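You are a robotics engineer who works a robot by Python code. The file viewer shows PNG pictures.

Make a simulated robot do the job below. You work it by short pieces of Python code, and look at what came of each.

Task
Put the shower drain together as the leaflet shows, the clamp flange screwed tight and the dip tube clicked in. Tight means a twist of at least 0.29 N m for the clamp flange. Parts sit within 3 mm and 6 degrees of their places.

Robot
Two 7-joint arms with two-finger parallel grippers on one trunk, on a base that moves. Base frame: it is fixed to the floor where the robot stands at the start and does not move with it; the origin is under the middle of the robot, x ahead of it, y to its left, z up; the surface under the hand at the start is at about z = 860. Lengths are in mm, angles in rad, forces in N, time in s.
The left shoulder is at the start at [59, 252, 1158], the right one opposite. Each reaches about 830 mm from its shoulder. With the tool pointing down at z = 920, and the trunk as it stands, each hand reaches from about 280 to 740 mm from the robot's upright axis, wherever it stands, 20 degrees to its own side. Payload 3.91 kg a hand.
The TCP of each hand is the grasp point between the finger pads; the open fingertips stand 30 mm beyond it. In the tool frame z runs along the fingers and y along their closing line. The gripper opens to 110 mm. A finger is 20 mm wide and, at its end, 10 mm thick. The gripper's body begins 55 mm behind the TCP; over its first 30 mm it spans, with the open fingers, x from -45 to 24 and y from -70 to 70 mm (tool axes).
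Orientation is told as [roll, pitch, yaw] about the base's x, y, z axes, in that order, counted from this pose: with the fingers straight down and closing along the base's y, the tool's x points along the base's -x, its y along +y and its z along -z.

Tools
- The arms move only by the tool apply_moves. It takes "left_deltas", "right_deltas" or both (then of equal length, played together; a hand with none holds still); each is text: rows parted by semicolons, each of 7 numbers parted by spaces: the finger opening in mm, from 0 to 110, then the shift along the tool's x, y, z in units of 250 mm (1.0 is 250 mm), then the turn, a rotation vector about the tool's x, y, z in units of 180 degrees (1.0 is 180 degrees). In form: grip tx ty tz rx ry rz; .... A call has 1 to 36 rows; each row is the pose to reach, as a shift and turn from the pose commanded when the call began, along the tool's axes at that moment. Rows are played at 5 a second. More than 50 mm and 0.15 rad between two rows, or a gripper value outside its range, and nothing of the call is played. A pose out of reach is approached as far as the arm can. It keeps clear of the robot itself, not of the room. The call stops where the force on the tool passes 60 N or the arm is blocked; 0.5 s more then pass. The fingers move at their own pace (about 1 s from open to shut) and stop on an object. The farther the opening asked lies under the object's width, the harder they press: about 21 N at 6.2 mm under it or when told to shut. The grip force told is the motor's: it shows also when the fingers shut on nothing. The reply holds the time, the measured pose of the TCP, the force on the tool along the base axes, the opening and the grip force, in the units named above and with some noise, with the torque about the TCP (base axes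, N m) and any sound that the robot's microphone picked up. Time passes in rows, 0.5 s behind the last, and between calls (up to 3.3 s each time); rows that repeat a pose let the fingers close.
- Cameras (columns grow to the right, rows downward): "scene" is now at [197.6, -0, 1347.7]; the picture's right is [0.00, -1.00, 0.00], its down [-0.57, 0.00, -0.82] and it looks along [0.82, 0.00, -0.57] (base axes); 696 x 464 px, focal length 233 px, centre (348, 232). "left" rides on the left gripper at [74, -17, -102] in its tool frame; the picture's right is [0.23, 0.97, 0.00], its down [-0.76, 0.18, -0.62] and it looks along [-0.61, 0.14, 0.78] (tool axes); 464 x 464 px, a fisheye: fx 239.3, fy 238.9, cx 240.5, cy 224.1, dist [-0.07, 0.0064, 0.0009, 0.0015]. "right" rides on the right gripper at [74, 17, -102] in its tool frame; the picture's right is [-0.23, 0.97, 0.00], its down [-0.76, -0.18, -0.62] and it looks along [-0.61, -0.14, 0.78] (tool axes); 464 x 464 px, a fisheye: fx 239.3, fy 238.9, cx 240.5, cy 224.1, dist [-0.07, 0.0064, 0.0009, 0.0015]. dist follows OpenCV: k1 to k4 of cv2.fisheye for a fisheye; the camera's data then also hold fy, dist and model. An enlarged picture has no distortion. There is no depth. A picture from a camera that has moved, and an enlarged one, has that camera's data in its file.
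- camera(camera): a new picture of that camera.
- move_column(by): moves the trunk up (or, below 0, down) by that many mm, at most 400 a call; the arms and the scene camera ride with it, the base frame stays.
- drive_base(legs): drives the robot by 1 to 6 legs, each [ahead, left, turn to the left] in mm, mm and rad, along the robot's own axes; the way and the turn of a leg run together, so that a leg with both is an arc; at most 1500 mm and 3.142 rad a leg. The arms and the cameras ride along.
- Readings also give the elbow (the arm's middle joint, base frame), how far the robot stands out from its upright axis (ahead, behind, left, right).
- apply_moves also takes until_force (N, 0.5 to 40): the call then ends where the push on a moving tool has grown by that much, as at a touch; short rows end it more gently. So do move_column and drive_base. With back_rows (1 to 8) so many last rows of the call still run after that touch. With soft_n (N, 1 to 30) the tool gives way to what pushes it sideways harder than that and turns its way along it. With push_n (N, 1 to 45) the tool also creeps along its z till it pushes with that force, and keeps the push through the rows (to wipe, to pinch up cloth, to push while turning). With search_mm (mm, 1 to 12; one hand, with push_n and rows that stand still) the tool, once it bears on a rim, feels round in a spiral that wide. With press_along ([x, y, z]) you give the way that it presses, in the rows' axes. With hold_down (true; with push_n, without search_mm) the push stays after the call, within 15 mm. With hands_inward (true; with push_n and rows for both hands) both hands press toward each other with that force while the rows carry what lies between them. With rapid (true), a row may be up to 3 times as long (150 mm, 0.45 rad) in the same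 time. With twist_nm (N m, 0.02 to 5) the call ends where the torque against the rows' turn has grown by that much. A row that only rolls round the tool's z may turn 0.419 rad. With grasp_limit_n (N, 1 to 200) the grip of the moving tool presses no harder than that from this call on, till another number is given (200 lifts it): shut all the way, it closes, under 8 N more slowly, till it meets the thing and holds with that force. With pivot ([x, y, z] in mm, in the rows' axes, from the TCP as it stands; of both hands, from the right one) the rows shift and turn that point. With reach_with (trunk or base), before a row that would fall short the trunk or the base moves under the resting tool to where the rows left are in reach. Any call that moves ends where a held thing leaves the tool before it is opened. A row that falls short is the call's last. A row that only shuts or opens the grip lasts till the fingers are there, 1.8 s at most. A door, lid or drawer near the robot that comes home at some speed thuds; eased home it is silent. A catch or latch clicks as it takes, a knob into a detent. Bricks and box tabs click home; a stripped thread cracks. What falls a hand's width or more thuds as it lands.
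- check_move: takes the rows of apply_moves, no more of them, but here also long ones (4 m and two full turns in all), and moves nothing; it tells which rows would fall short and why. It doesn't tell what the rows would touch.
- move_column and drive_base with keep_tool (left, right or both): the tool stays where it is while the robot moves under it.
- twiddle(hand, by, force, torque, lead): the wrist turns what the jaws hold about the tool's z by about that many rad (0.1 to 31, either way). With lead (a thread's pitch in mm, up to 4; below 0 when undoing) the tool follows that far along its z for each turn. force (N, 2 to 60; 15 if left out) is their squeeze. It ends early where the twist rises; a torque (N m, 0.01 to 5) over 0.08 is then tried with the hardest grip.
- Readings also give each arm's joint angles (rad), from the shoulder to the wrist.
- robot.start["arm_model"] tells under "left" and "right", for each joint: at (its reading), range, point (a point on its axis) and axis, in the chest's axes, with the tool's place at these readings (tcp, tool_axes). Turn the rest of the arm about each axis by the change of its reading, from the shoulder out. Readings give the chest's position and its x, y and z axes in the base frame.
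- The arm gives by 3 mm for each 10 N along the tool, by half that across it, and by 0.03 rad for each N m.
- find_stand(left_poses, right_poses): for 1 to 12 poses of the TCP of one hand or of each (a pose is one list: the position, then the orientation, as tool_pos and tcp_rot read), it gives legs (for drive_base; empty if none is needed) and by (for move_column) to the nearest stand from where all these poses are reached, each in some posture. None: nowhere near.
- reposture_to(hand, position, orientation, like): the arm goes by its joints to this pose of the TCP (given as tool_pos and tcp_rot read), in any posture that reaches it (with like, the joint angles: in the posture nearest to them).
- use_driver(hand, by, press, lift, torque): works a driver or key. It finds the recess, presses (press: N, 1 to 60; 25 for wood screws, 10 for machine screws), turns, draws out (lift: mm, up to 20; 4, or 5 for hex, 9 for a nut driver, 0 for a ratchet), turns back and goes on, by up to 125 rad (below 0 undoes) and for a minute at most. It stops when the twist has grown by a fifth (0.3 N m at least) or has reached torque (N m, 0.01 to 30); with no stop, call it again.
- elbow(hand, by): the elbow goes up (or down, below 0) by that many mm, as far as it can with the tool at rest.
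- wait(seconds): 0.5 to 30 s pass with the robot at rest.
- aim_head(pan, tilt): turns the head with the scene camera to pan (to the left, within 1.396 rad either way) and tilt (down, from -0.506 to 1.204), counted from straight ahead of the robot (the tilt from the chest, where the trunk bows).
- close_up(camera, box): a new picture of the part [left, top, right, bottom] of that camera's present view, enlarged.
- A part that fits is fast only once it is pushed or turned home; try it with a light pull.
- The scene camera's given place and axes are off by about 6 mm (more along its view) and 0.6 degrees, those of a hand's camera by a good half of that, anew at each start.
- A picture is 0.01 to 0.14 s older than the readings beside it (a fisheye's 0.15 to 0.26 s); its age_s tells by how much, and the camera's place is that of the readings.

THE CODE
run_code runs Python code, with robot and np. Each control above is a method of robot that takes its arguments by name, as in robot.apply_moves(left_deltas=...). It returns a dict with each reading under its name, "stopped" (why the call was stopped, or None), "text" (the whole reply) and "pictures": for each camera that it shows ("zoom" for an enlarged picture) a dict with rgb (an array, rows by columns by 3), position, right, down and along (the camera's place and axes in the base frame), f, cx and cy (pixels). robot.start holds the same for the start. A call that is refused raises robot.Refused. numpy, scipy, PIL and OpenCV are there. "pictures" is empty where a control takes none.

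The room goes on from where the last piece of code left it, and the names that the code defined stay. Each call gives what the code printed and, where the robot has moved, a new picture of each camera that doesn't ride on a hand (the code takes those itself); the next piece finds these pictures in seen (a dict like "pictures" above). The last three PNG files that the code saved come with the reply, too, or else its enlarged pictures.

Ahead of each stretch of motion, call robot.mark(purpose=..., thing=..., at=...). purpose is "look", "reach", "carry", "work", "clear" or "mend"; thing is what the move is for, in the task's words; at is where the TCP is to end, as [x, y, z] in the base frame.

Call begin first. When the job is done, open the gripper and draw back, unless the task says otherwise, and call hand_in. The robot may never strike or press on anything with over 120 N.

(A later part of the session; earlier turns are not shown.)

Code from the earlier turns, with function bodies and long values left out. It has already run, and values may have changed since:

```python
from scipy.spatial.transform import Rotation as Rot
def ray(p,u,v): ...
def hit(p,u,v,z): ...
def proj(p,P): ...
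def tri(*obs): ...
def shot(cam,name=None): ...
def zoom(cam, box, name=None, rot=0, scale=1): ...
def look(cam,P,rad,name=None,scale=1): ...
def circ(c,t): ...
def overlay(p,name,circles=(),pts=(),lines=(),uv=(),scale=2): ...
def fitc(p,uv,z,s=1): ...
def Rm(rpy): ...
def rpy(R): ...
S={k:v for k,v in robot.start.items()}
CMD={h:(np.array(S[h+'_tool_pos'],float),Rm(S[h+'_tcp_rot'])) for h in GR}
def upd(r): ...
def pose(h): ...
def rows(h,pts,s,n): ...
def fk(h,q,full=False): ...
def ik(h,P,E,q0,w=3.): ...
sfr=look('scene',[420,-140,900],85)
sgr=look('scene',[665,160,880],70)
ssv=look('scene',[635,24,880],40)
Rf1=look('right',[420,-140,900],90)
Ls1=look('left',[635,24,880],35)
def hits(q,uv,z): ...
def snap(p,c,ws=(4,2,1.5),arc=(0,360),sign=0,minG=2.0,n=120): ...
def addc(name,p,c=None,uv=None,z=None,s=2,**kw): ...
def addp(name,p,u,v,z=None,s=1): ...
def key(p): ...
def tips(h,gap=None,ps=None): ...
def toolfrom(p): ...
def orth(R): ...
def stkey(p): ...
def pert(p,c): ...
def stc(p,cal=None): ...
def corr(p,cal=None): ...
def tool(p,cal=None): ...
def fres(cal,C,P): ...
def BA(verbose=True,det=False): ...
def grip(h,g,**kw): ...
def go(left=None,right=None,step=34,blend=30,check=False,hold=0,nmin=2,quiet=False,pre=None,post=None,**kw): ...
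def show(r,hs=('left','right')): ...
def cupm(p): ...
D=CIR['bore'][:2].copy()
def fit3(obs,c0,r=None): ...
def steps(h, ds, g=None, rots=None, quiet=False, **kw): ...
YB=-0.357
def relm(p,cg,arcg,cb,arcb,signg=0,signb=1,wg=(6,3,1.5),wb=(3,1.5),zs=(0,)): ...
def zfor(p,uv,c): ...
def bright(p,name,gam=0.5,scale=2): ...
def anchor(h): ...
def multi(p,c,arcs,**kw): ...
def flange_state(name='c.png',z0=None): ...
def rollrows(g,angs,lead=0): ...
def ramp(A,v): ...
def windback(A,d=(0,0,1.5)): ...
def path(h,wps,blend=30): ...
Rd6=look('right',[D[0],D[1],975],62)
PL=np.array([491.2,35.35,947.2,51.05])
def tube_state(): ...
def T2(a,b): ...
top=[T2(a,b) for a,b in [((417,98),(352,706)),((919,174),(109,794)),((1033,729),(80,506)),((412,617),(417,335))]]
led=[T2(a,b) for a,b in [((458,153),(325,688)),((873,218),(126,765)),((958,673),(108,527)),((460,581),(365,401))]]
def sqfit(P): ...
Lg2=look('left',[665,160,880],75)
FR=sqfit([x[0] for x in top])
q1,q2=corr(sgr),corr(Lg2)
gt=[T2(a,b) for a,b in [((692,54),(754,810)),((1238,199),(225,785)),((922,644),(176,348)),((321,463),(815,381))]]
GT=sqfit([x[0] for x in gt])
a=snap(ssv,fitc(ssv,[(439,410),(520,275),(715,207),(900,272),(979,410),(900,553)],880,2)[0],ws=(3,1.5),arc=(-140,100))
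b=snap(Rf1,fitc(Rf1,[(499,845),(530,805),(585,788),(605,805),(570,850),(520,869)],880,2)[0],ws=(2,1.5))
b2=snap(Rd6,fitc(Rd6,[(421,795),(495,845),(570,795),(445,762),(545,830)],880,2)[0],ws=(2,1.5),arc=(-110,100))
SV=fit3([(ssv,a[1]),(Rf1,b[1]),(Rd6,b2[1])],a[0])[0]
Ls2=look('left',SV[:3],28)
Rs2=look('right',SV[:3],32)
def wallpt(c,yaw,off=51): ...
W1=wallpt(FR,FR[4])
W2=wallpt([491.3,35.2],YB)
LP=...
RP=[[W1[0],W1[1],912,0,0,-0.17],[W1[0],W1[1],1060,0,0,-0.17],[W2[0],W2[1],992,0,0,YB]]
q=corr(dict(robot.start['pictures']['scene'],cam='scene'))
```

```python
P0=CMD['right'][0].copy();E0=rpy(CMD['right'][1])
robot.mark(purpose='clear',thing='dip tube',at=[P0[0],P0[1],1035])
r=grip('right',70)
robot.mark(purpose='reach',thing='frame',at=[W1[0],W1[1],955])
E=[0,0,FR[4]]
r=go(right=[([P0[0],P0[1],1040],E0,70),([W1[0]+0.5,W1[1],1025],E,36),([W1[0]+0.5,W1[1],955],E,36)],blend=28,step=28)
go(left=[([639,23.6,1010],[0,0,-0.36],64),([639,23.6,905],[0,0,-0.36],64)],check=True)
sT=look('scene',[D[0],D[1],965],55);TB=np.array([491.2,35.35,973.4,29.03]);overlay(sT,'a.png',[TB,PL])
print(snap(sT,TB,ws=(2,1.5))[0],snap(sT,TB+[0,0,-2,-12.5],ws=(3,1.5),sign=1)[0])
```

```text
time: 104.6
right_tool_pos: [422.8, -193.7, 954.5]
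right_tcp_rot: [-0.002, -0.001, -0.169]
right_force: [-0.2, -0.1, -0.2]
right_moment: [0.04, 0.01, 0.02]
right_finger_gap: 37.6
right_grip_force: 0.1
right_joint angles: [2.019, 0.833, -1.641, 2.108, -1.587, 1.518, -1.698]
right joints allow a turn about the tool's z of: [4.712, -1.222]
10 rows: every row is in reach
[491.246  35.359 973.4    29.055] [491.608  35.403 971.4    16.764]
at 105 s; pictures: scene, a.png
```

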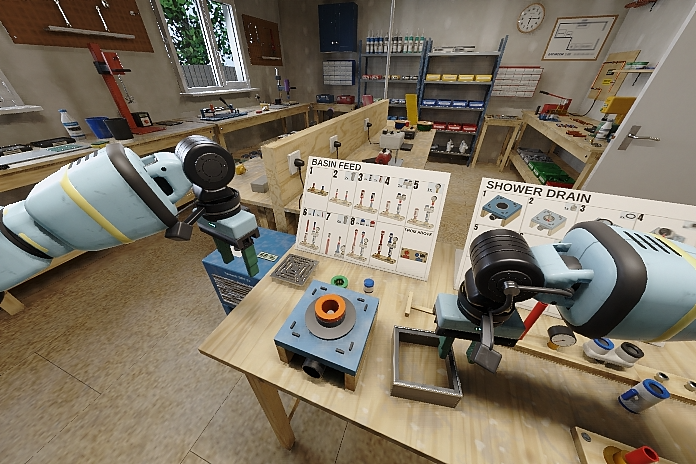

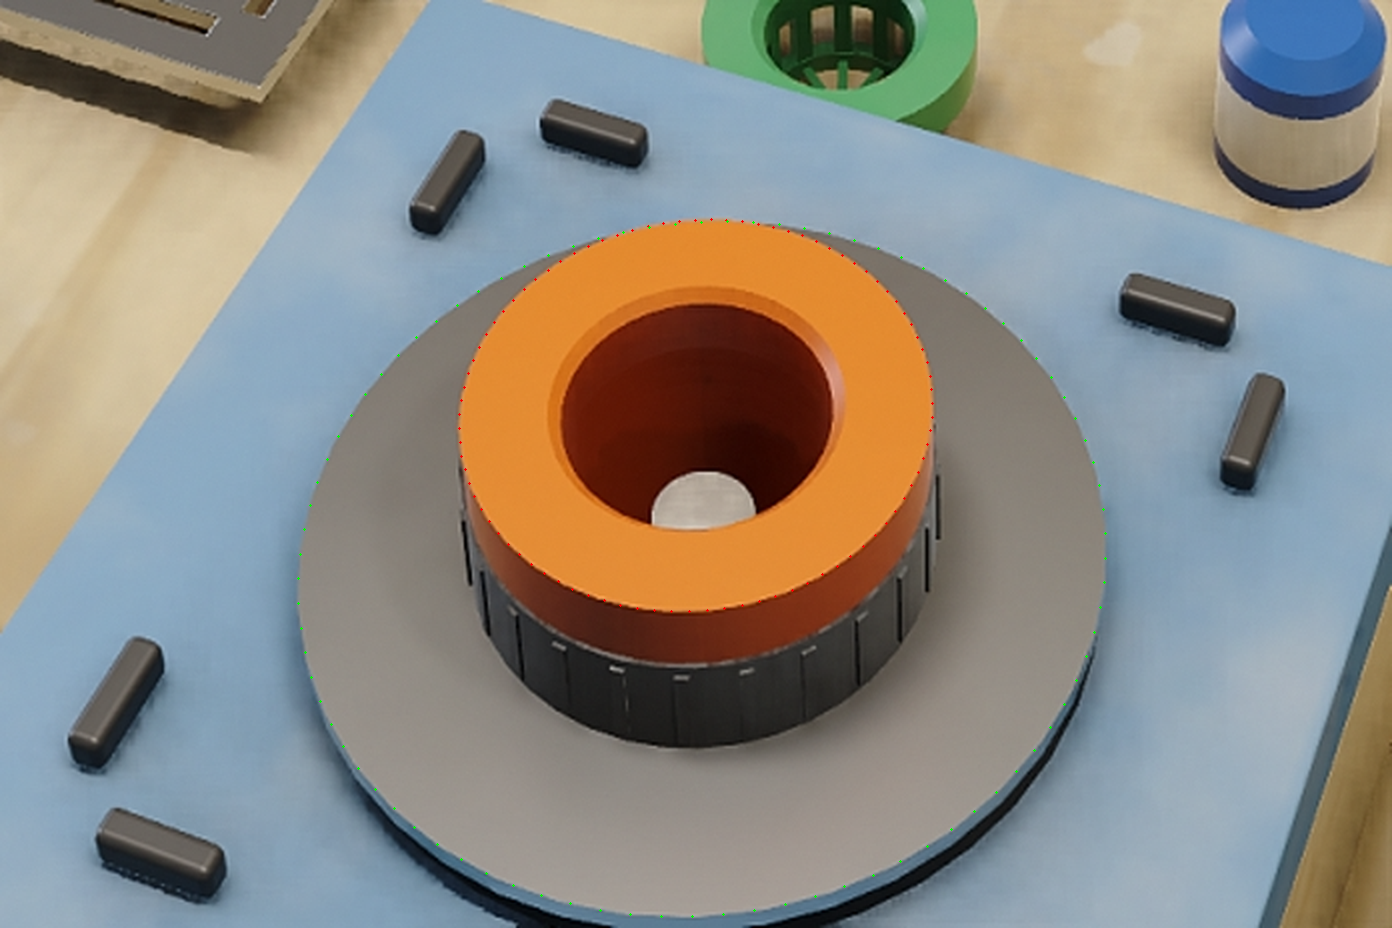

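```python
anchor('left');print(CMD['left'][0])
robot.mark(purpose='reach',thing='hair sieve',at=[639,23.6,906])
E=[0,0,-0.36]
r=go(left=[([639,23.6,1025],E,68),([639,23.6,911],E,68)],blend=40,step=26,hold=2)
Ls3=look('left',SV[:3],45);t=tool(Ls3)
a=snap(Ls3,SV,ws=(14,4,1.5),arc=(-120,90));uv=multi(Ls3,a[0],[(0,360)],ws=(3,1.5));c,e=fit3([(Ls3,uv)],a[0],23.55);print(c,e,'in tool',t[1].T@(c[:3]-t[0]),rpy(t[1]))
overlay(Ls3,'a.png',[c,c-[0,0,10,0]],pts=tips('left',ps=t))
```

```text
[ 559.297  222.735 1037.617]
time: 107.7
left_tool_pos: [640.0, 24.0, 913.3]
left_tcp_rot: [0.003, -0.002, -0.365]
left_force: [0.1, 1.0, -0.5]
left_mean force: [-0.14, 0.33, -0.26]
left_moment: [-0.01, 0.0, 0.0]
left_finger_gap: 68.7
left_grip_force: 0.0
left_joint angles: [1.871, -0.072, -1.477, 0.634, 1.41, -1.527, 0.339]
left joints allow a turn about the tool's z of: [3.316, -2.618]
[639.289  24.611 884.776  23.55 ] 0.05 in tool [ 0.77  -0.311 26.6  ] [ 0.001 -0.002 -0.363]
at 108 s; pictures: scene, a.png
```

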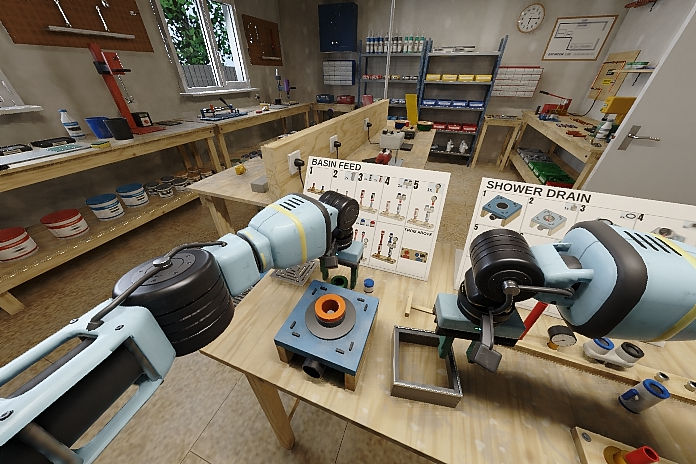

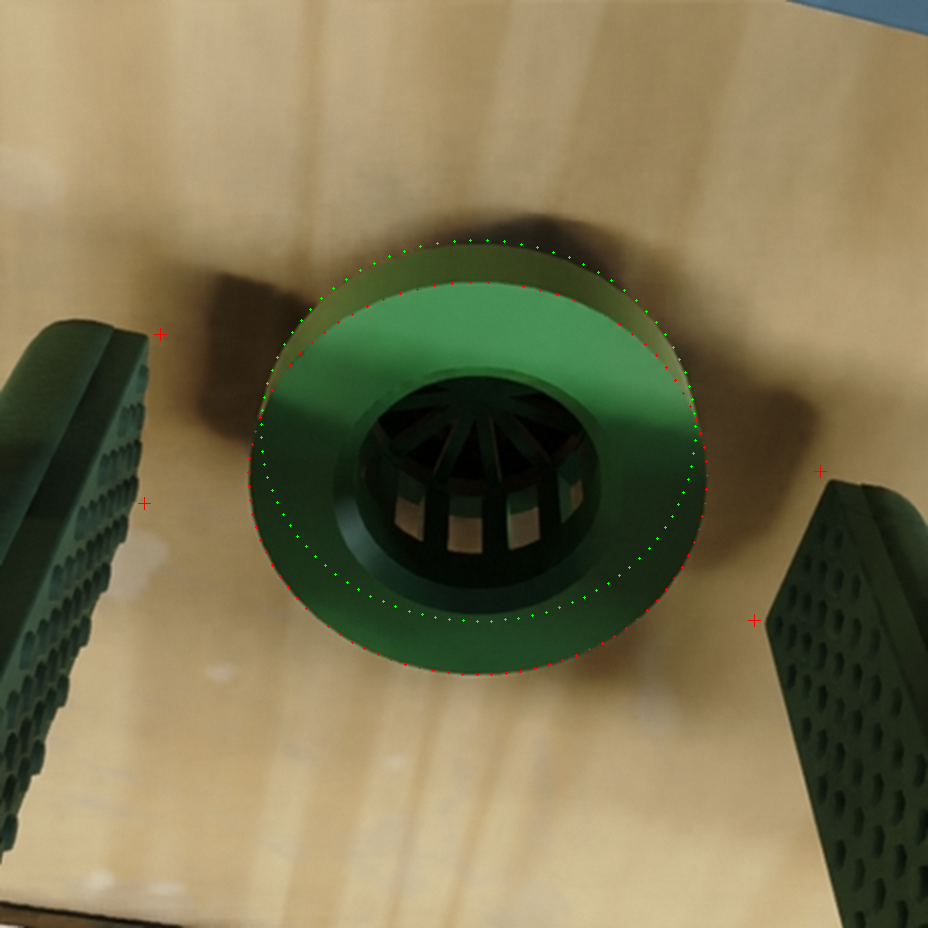

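```python
d=t[1]@np.array([0.75,-0.3,3.9])
r=steps('left',[d,d],g=[62,34])
assert 44<S['left_finger_gap']<49
anchor('left');P0=CMD['left'][0].copy()
w=[([P0[0],P0[1],1044],E,34),([491,34.8,1044],E,34),([491,34.8,1028],E,34)]
c=go(left=w,blend=40,check=True);assert 'every row' in c['text']
robot.mark(purpose='carry',thing='hair sieve',at=[491,35,1005])
r=go(left=w,blend=40,step=22,hold=2)
Ld7=look('left',[D[0],D[1],980],62);sd11=look('scene',[D[0],D[1],975],55)
t=tool(Ld7);print(t[0],rpy(t[1]))
cs=[TB,np.r_[t[0]+t[1]@[0,0,22.7],23.55],PL]
overlay(Ld7,'a.png',cs);overlay(sd11,'c.png',cs)
```

```text
time: 108.4
left_tool_pos: [637.3, 23.4, 908.5]
left_tcp_rot: [0.003, -0.002, -0.365]
left_force: [0.4, -0.7, 2.8]
left_moment: [-0.02, 0.03, -0.02]
left_finger_gap: 45.4
left_grip_force: 21.0
left_joint angles: [1.864, -0.068, -1.477, 0.639, 1.407, -1.524, 0.342]
left joints allow a turn about the tool's z of: [3.316, -2.618]
9 rows: every row is in reach
time: 111.5
left_tool_pos: [491.2, 32.8, 1027.8]
left_tcp_rot: [-0.001, 0.003, -0.353]
left_force: [-0.3, 0.2, 0.2]
left_mean force: [0.31, -0.59, -0.47]
left_moment: [-0.01, 0.03, -0.01]
left_finger_gap: 45.4
left_grip_force: 20.8
left_joint angles: [1.97, 0.281, -1.363, 1.6, 1.553, -1.775, 0.96]
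left joints allow a turn about the tool's z of: [3.84, -2.094]
[ 492.02    34.214 1026.361] [ 0.001  0.003 -0.353]
at 112 s; pictures: scene, a.png, c.png
```

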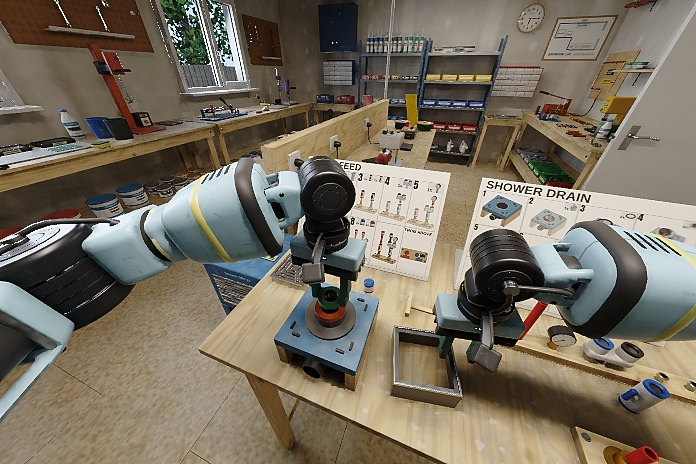

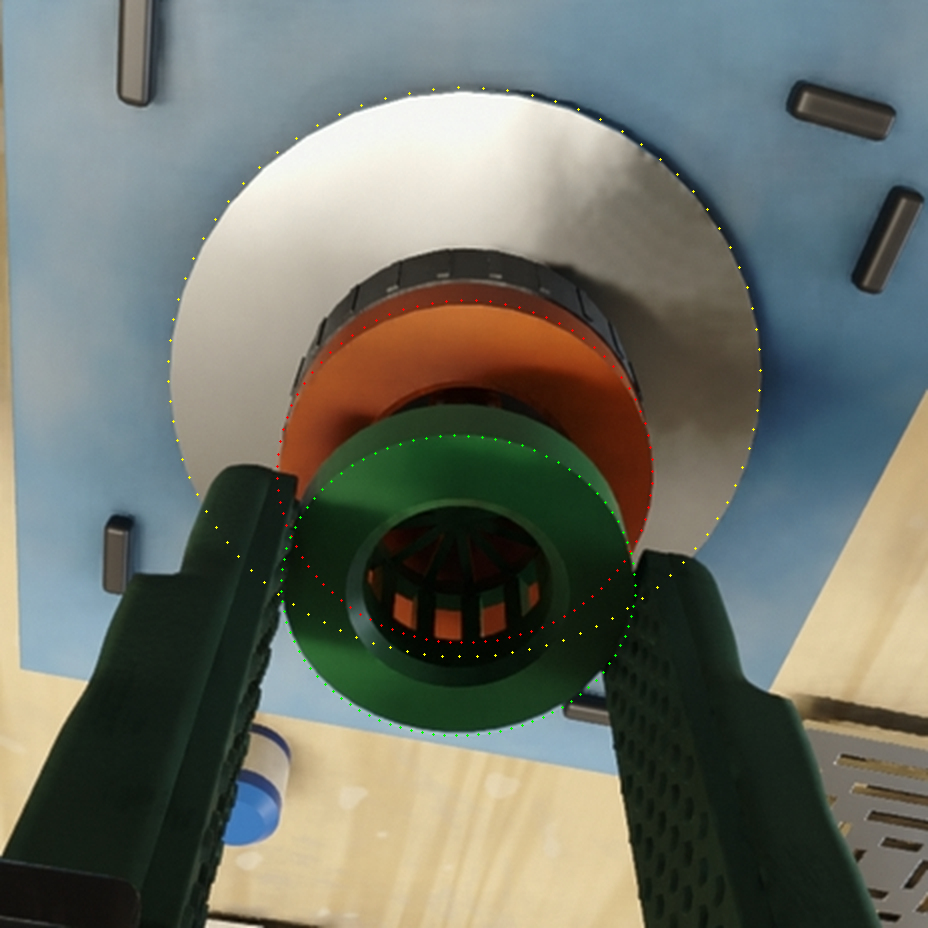

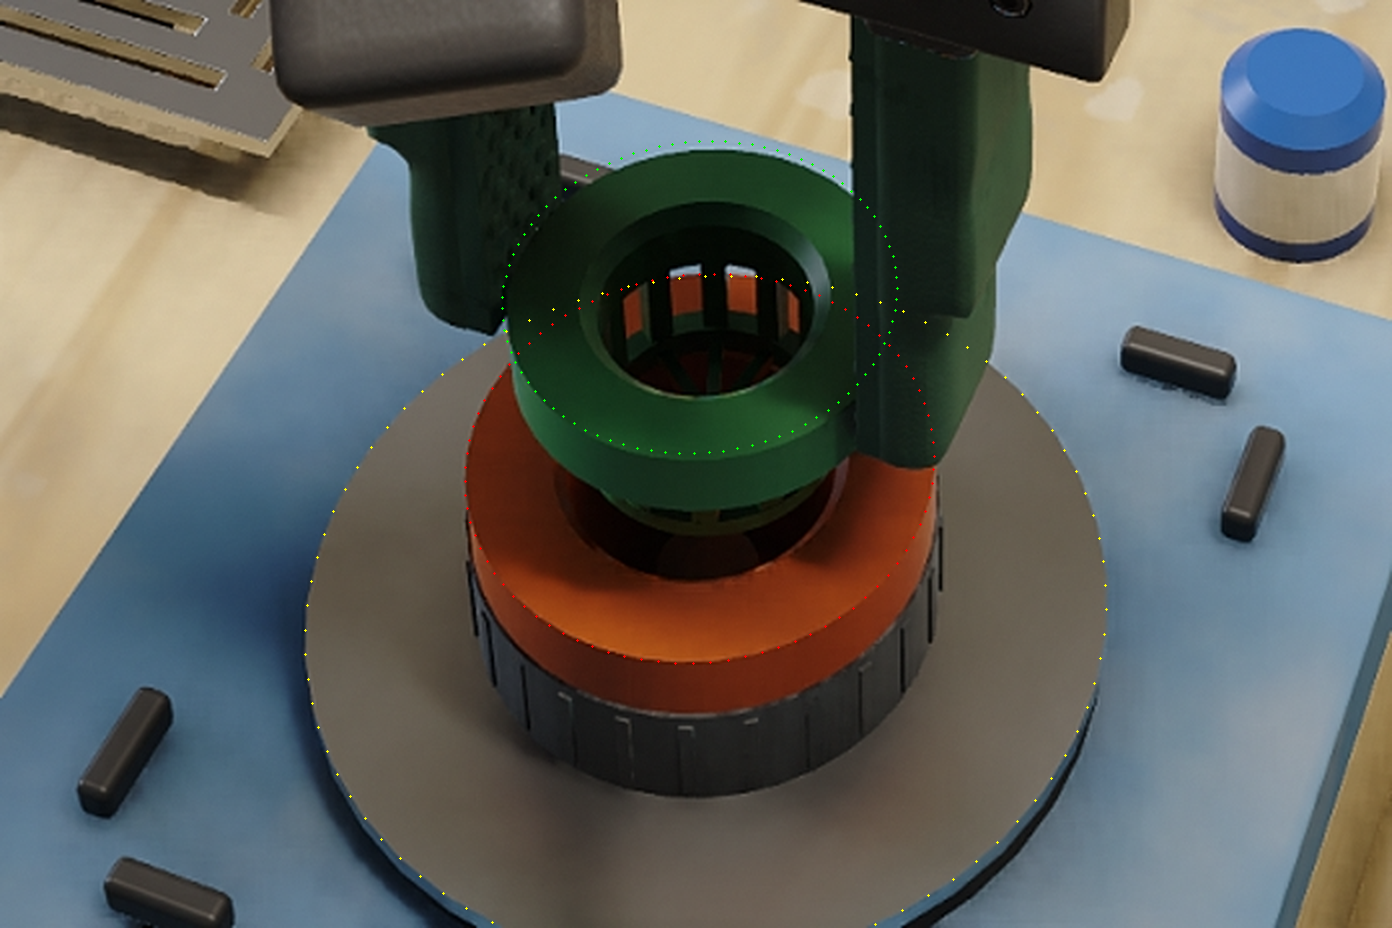

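```python
zs=[1,3,6,10,14,17,19,20.5,22,23.2,24.4,25.6,26.8]
r=steps('left',[[-0.2*min(1,z/3),1.4*min(1,z/3),-z] for z in zs],until_force=4)
sd12=look('scene',[D[0],D[1],975],55)
cs=[TB,[491.2,35.35,982.4,23.55]];overlay(sd12,'c.png',cs)
bright(look('right',[D[0],D[1],975],40),'b.png',0.7)
```

```text
time: 114.2
left_tool_pos: [491.4, 35.0, 1007.5]
left_tcp_rot: [-0.001, 0.003, -0.353]
left_force: [0.4, 0.2, 1.8]
left_moment: [0.05, -0.05, -0.02]
left_finger_gap: 45.4
left_grip_force: 21.3
left_joint angles: [1.936, 0.291, -1.379, 1.614, 1.52, -1.749, 0.956]
left joints allow a turn about the tool's z of: [3.84, -2.094]
stopped in row 11 (left hand): the force on the tool changed by as much as was asked; the commanded pose now lies on the row's line, as far along as the tool got
Traceback (most recent call last):
  File "code66", line 6, in <module>
    bright(look('right',[D[0],D[1],975],40),'b.png',0.7)
           ~~~~^^^^^^^^^^^^^^^^^^^^^^^^^^^^
  File "code9", line 37, in look
    return zoom(cam,box,name,scale=scale)
  File "code9", line 21, in zoom
    r=robot.close_up(camera=cam, box=[float(x) for x in box])
Refused: 473.61190699389545 is not a number from 0 to 464
at 114 s; pictures: scene, c.png
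```

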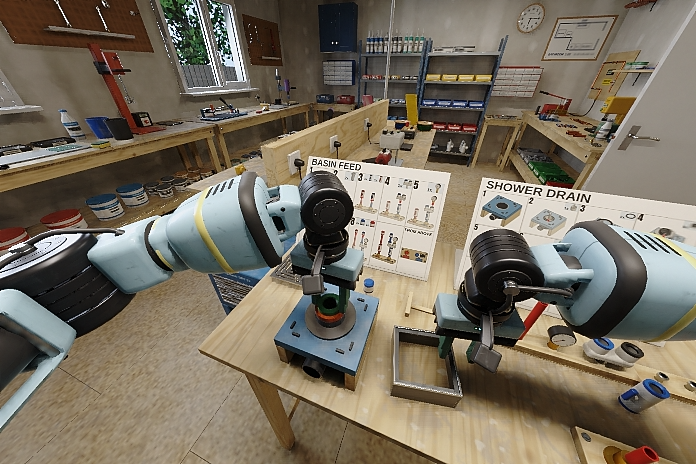

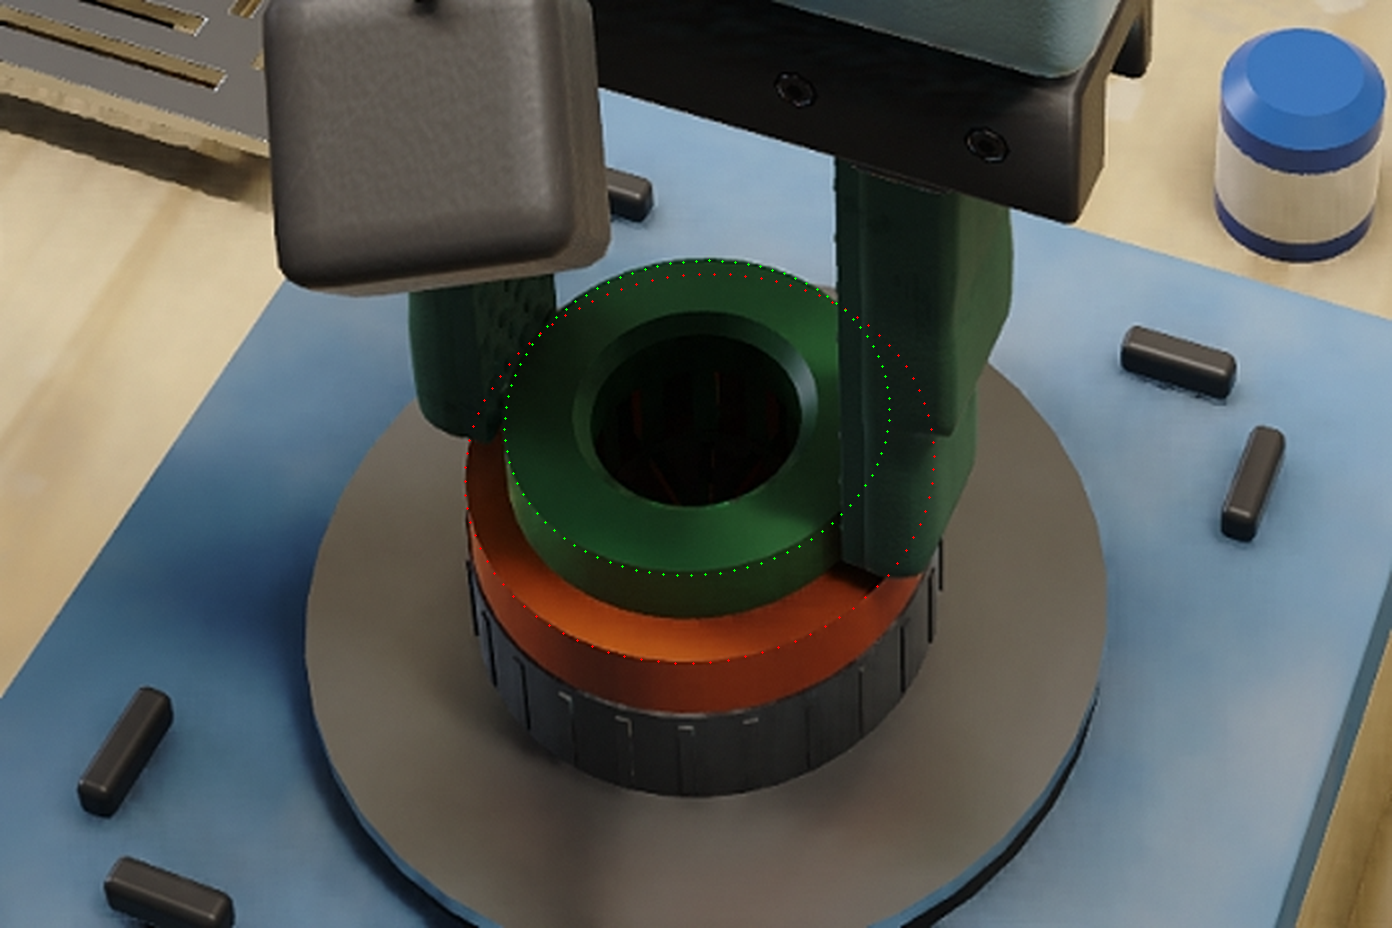

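```python
anchor('left');P0=CMD['left'][0].copy();E0=rpy(CMD['left'][1])
w=[([P0[0],P0[1],1045],E0,64),([692,153,1020],[0,0,-0.36],110)]
c=go(left=w,blend=22,check=True);assert 'every row' in c['text']
robot.mark(purpose='clear',thing='hair sieve',at=[P0[0],P0[1],1045])
r=grip('left',62)
robot.mark(purpose='reach',thing='grate',at=[692,153,1020])
r=go(left=w,blend=22,step=28)
sd13=look('scene',[D[0],D[1],955],75);overlay(sd13,'c.png',cs)
print(snap(sd13,cs[1],ws=(2,1.5))[0])
def sq(c,half=None,z=None):
    h=half or c[3];U=np.array([[1,1],[1,-1],[-1,-1],[-1,1],[1,1.]])*h;R=np.array([[np.cos(c[4]),-np.sin(c[4])],[np.sin(c[4]),np.cos(c[4])]])
    return np.c_[U@R.T+c[:2],np.full(5,c[2] if z is None else z)]
Rf2=look('right',FR[:3],72);t=tool(Rf2);print(t[0],rpy(t[1]))
overlay(Rf2,'a.png',lines=[sq(FR),sq(FR,46,904.4)],pts=tips('right',ps=t))
```

```text
8 rows: every row is in reach
time: 117.4
left_tool_pos: [690.3, 151.7, 1019.8]
left_tcp_rot: [0.003, -0.003, -0.364]
left_force: [0.4, 0.5, 0.1]
left_moment: [0.04, -0.01, -0.01]
left_finger_gap: 109.9
left_grip_force: 0.1
left_joint angles: [2.061, -0.058, -1.428, 0.208, 1.445, -1.66, -0.101]
left joints allow a turn about the tool's z of: [2.967, -3.142]
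[491.626  35.695 982.4    23.565]
[ 421.927 -192.883  955.782] [-0.    0.   -0.17]
at 117 s; pictures: scene, c.png, a.png
```

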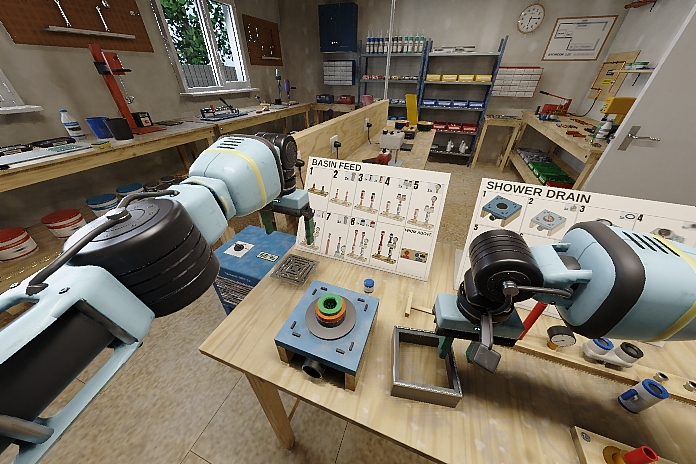

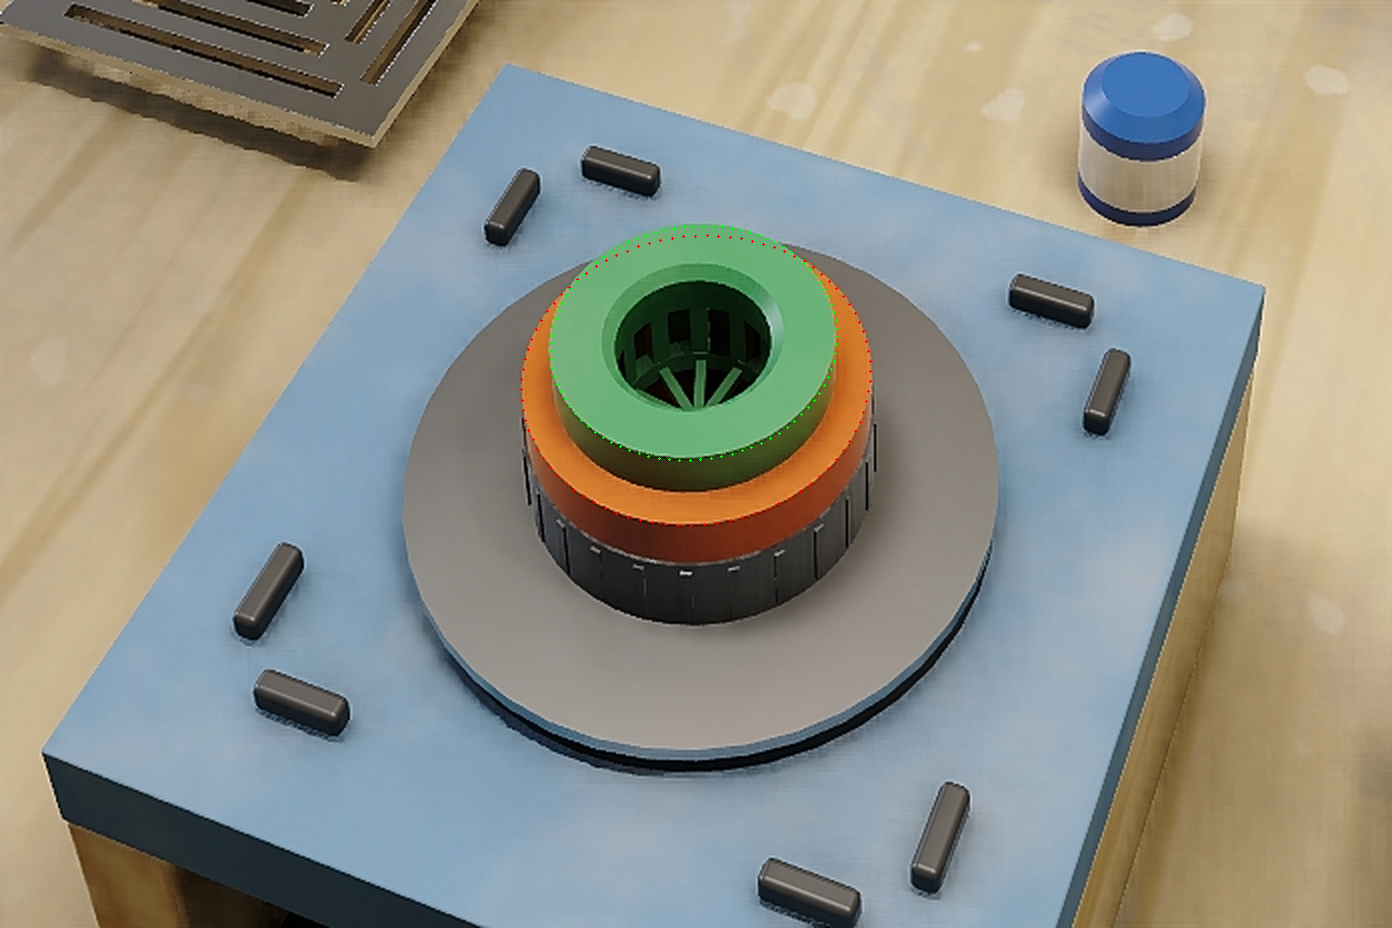

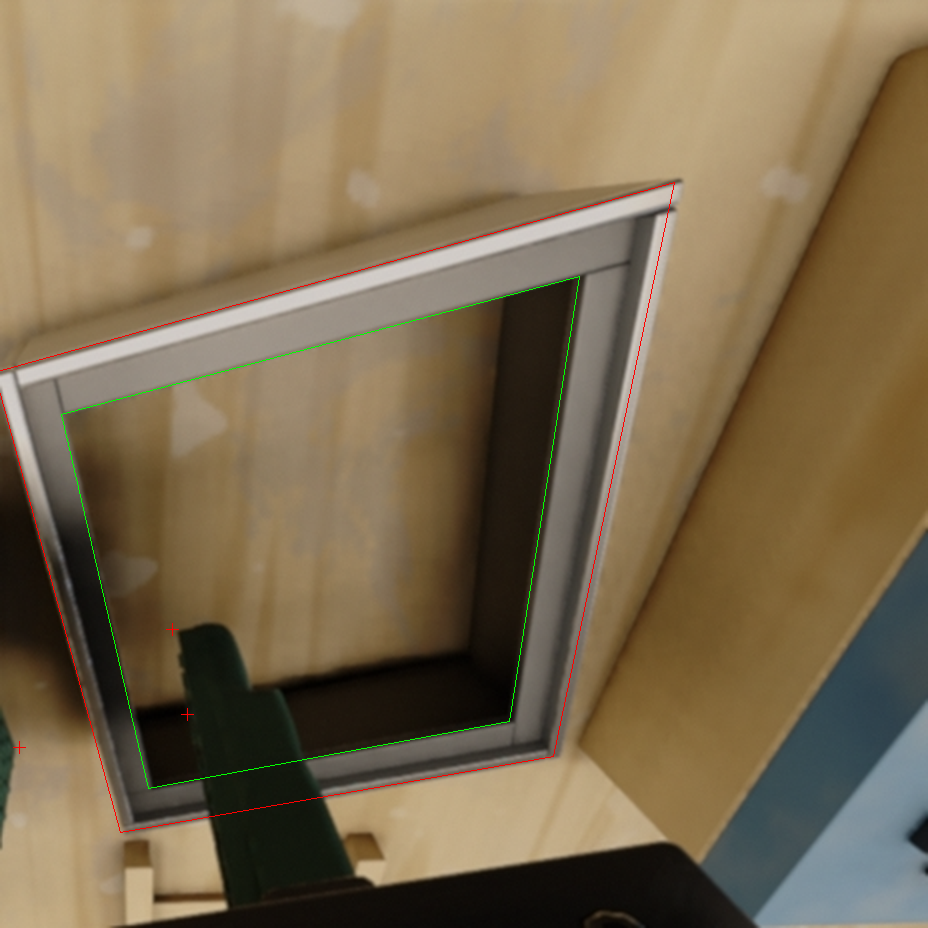

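```python
CMD['right']=t;E=[0,0,FR[4]]
robot.mark(purpose='reach',thing='frame',at=[420.4,-191.9,912.5])
r=go(right=[([420.4,-191.9,930],E,32),([420.4,-191.9,912.5],E,28)],step=14,post={'right':0})
Rf3=look('right',FR[:3],72);t=tool(Rf3);print(t[0],rpy(t[1]))
overlay(Rf3,'a.png',lines=[sq(FR),sq(FR,46,904.4)],pts=tips('right',ps=t))
sf3=look('scene',FR[:3]-[0,0,20],80);overlay(sf3,'b.png',lines=[sq(FR),sq(FR,46,904.4),sq(FR,56,859)])
q=corr(sd13);Rz=Rot.from_euler('z',-YB).as_matrix()
for u,v in [(512,199),(621,164),(1052,294),(1108,385),(941,831),(810,885),(301,695),(268,584)]: print((Rz@(hit(q,u/2,v/2,943)-[491.3,35.3,0])).round(1))
```

```text
time: 119.1
right_tool_pos: [421.5, -194.0, 912.7]
right_tcp_rot: [-0.002, 0.001, -0.169]
right_force: [0.4, -1.3, 0.5]
right_moment: [0.05, -0.04, -0.01]
right_finger_gap: 9.6
right_grip_force: 21.3
right_joint angles: [1.934, 0.822, -1.684, 2.093, -1.686, 1.457, -1.693]
right joints allow a turn about the tool's z of: [4.712, -1.222]
[ 419.832 -192.271  913.042] [-0.002  0.001 -0.169]
[ 45.2  60.4 943. ]
[ 60.7  44.6 943. ]
[ 60.6 -43.9 943. ]
[ 44.9 -59.5 943. ]
[-43.6 -59.5 943. ]
[-58.6 -43.8 943. ]
[-58.9  44.7 943. ]
[-43.4  60.3 943. ]
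at 119 s; pictures: scene, a.png, b.png
```

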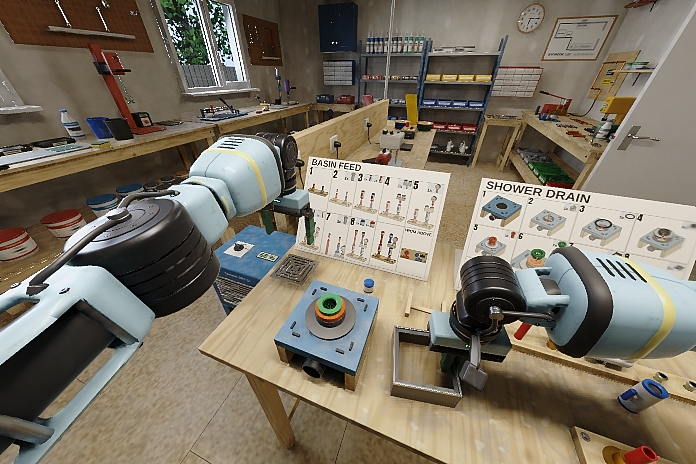

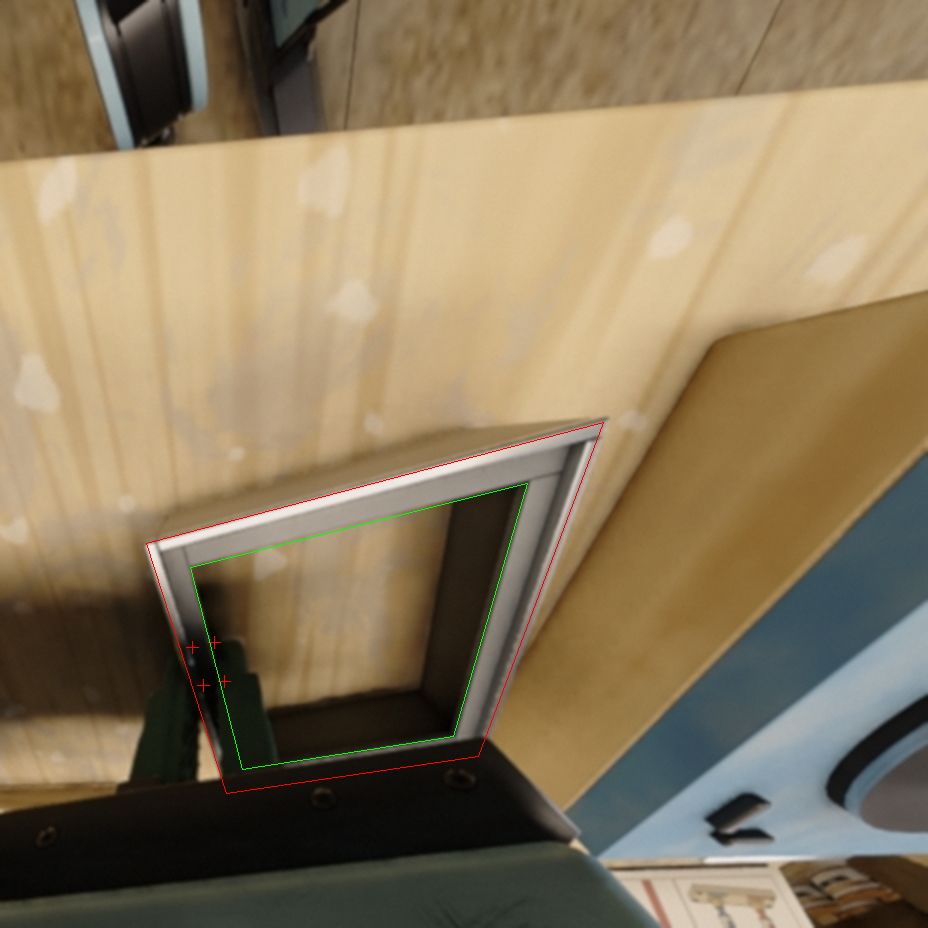

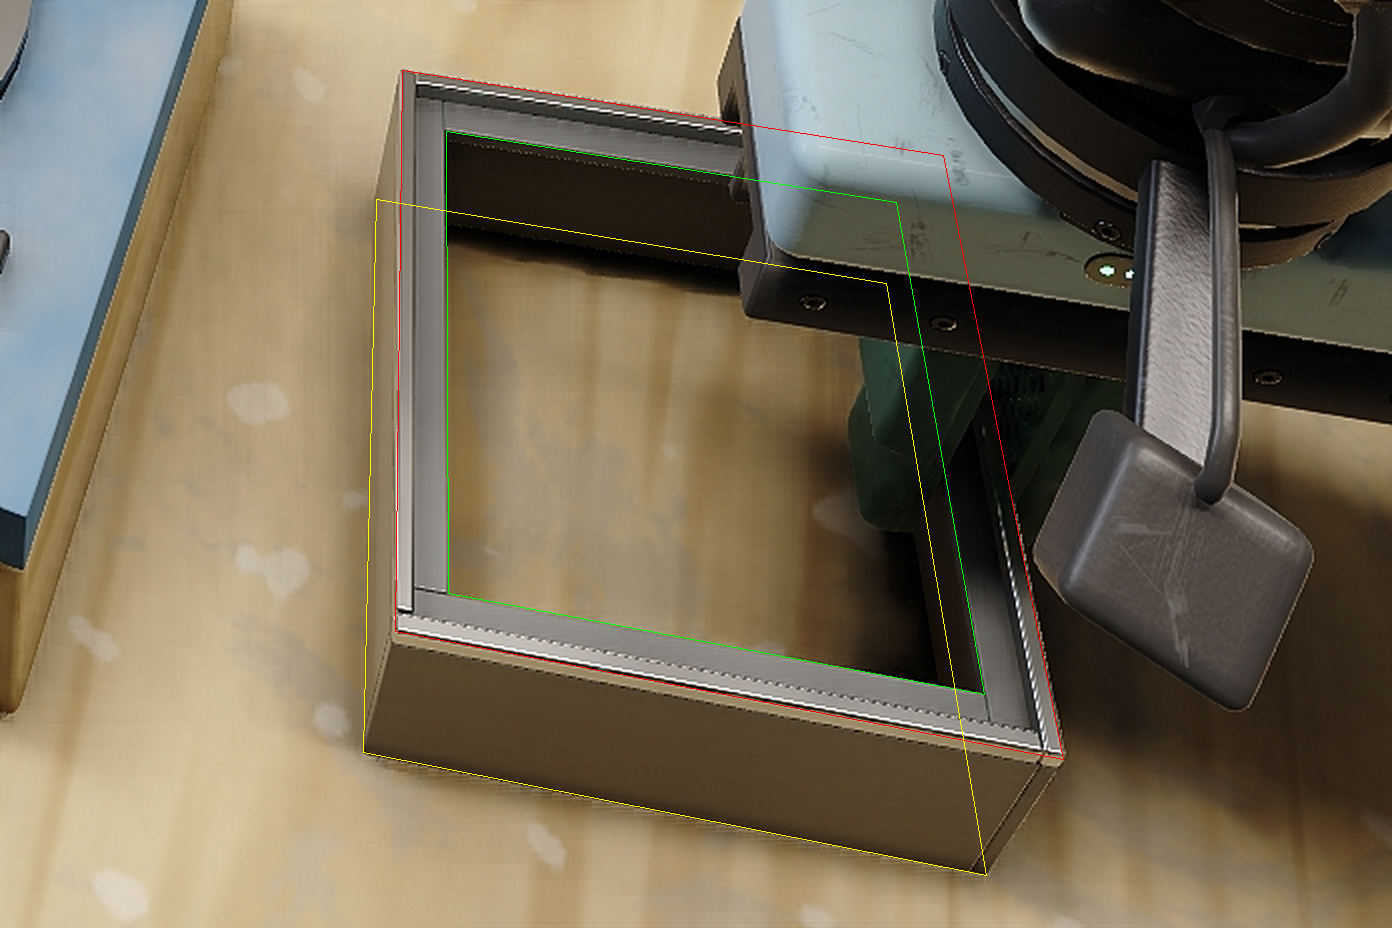

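```python
CMD['right']=t;P0=t[0].copy();E0=rpy(t[1]);tF=t
FRT=[(sq(FR)-t[0])@t[1],(sq(FR,46,904.4)-t[0])@t[1],(sq(FR,56,859)-t[0])@t[1]]
robot.mark(purpose='carry',thing='frame',at=[W2[0],W2[1],993])
r=go(right=[(P0+[0,0,22],E0,0)],step=8)
Rf4=look('right',FR[:3]+[0,-15,22],60);t=tool(Rf4)
overlay(Rf4,'a.png',lines=[L@t[1].T+t[0] for L in FRT])
```

```text
time: 120.1
right_tool_pos: [420.9, -192.2, 935.4]
right_tcp_rot: [-0.004, 0.001, -0.169]
right_force: [-0.2, -0.2, -1.4]
right_moment: [-0.03, 0.05, 0.0]
right_finger_gap: 9.6
right_grip_force: 21.3
right_joint angles: [1.969, 0.827, -1.655, 2.103, -1.639, 1.494, -1.693]
right joints allow a turn about the tool's z of: [4.712, -1.222]
at 120 s; pictures: scene, a.png
```

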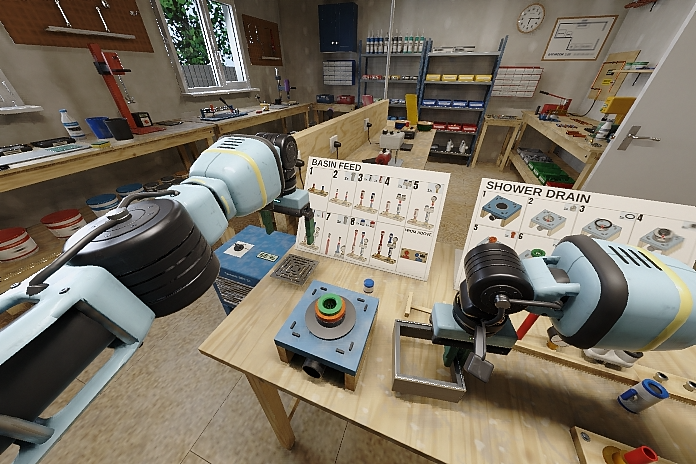

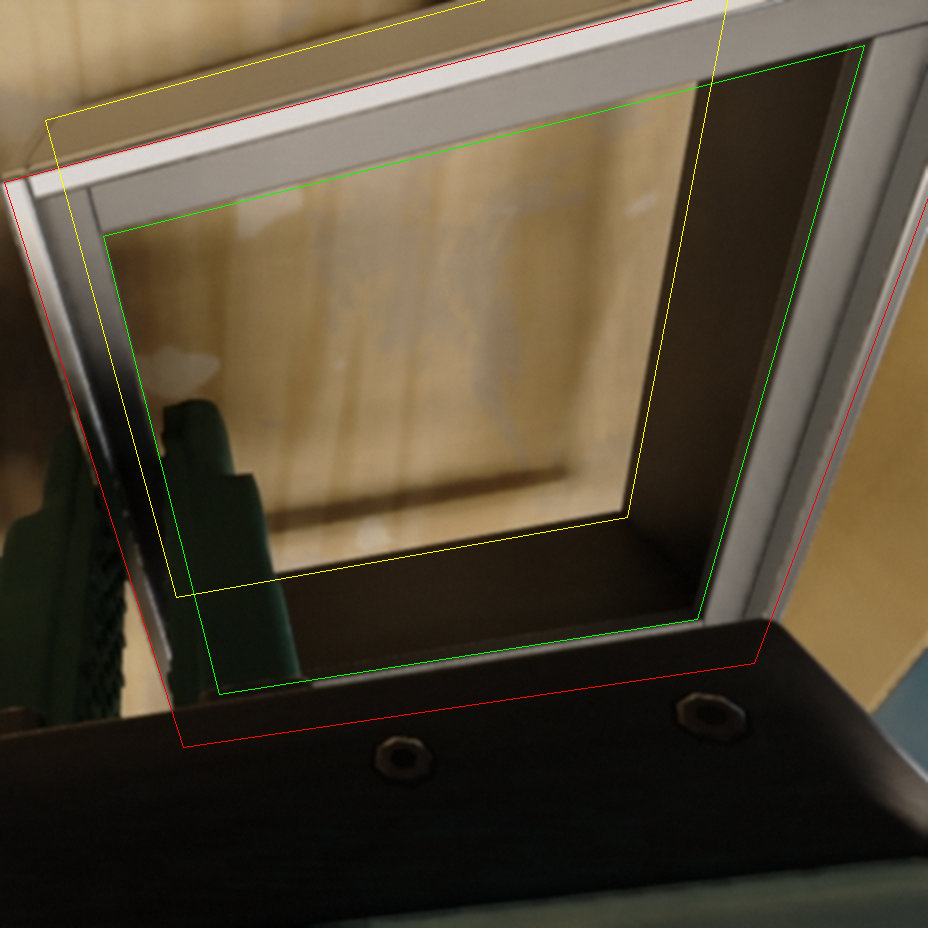

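```python
cT=FRT[0][:4].mean(0);print(cT)
E=[0,0,YB+0.003];Wt=np.array([491.3,35.3,0])-Rm(E)@cT;print(Wt)
w=[([P0[0],P0[1],1054],E0,0),([Wt[0],Wt[1]-0.7,1054],E,0),([Wt[0],Wt[1]-0.7,1008],E,0)]
c=go(right=w,blend=32,check=True);assert 'every row' in c['text']
r=go(right=w,blend=32,step=21,hold=2)
Rf5=look('right',[485,20,975],66);t=tool(Rf5);print(t[0],rpy(t[1]))
TG=np.array([491.3,35.3,988.3,56,YB])
Ls=[L@t[1].T+t[0] for L in FRT]
overlay(Rf5,'a.png',[PL],lines=Ls)
sf5=look('scene',[491,35,972],80);overlay(sf5,'b.png',[PL],lines=Ls)
print(sqfit(Ls[0][:4]),sqfit(Ls[2][:4]))
```

```text
[-0.326 51.163  4.212]
[473.258 -12.578   4.212]
10 rows: every row is in reach
time: 123.8
right_tool_pos: [473.2, -13.5, 1008.7]
right_tcp_rot: [0.002, -0.001, -0.355]
right_force: [0.4, -0.9, -0.8]
right_mean force: [0.01, -0.18, -1.49]
right_moment: [-0.02, 0.02, 0.0]
right_finger_gap: 9.6
right_grip_force: 20.8
right_joint angles: [2.115, 0.262, -1.602, 1.639, -1.461, 1.562, -1.412]
right joints allow a turn about the tool's z of: [4.887, -1.571]
[ 472.429  -13.258 1008.294] [ 0.001 -0.002 -0.356]
[ 490.581   34.584 1004.152   55.899   -0.358] [490.76   34.675 954.405  56.     -0.358]
at 124 s; pictures: scene, a.png, b.png
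```

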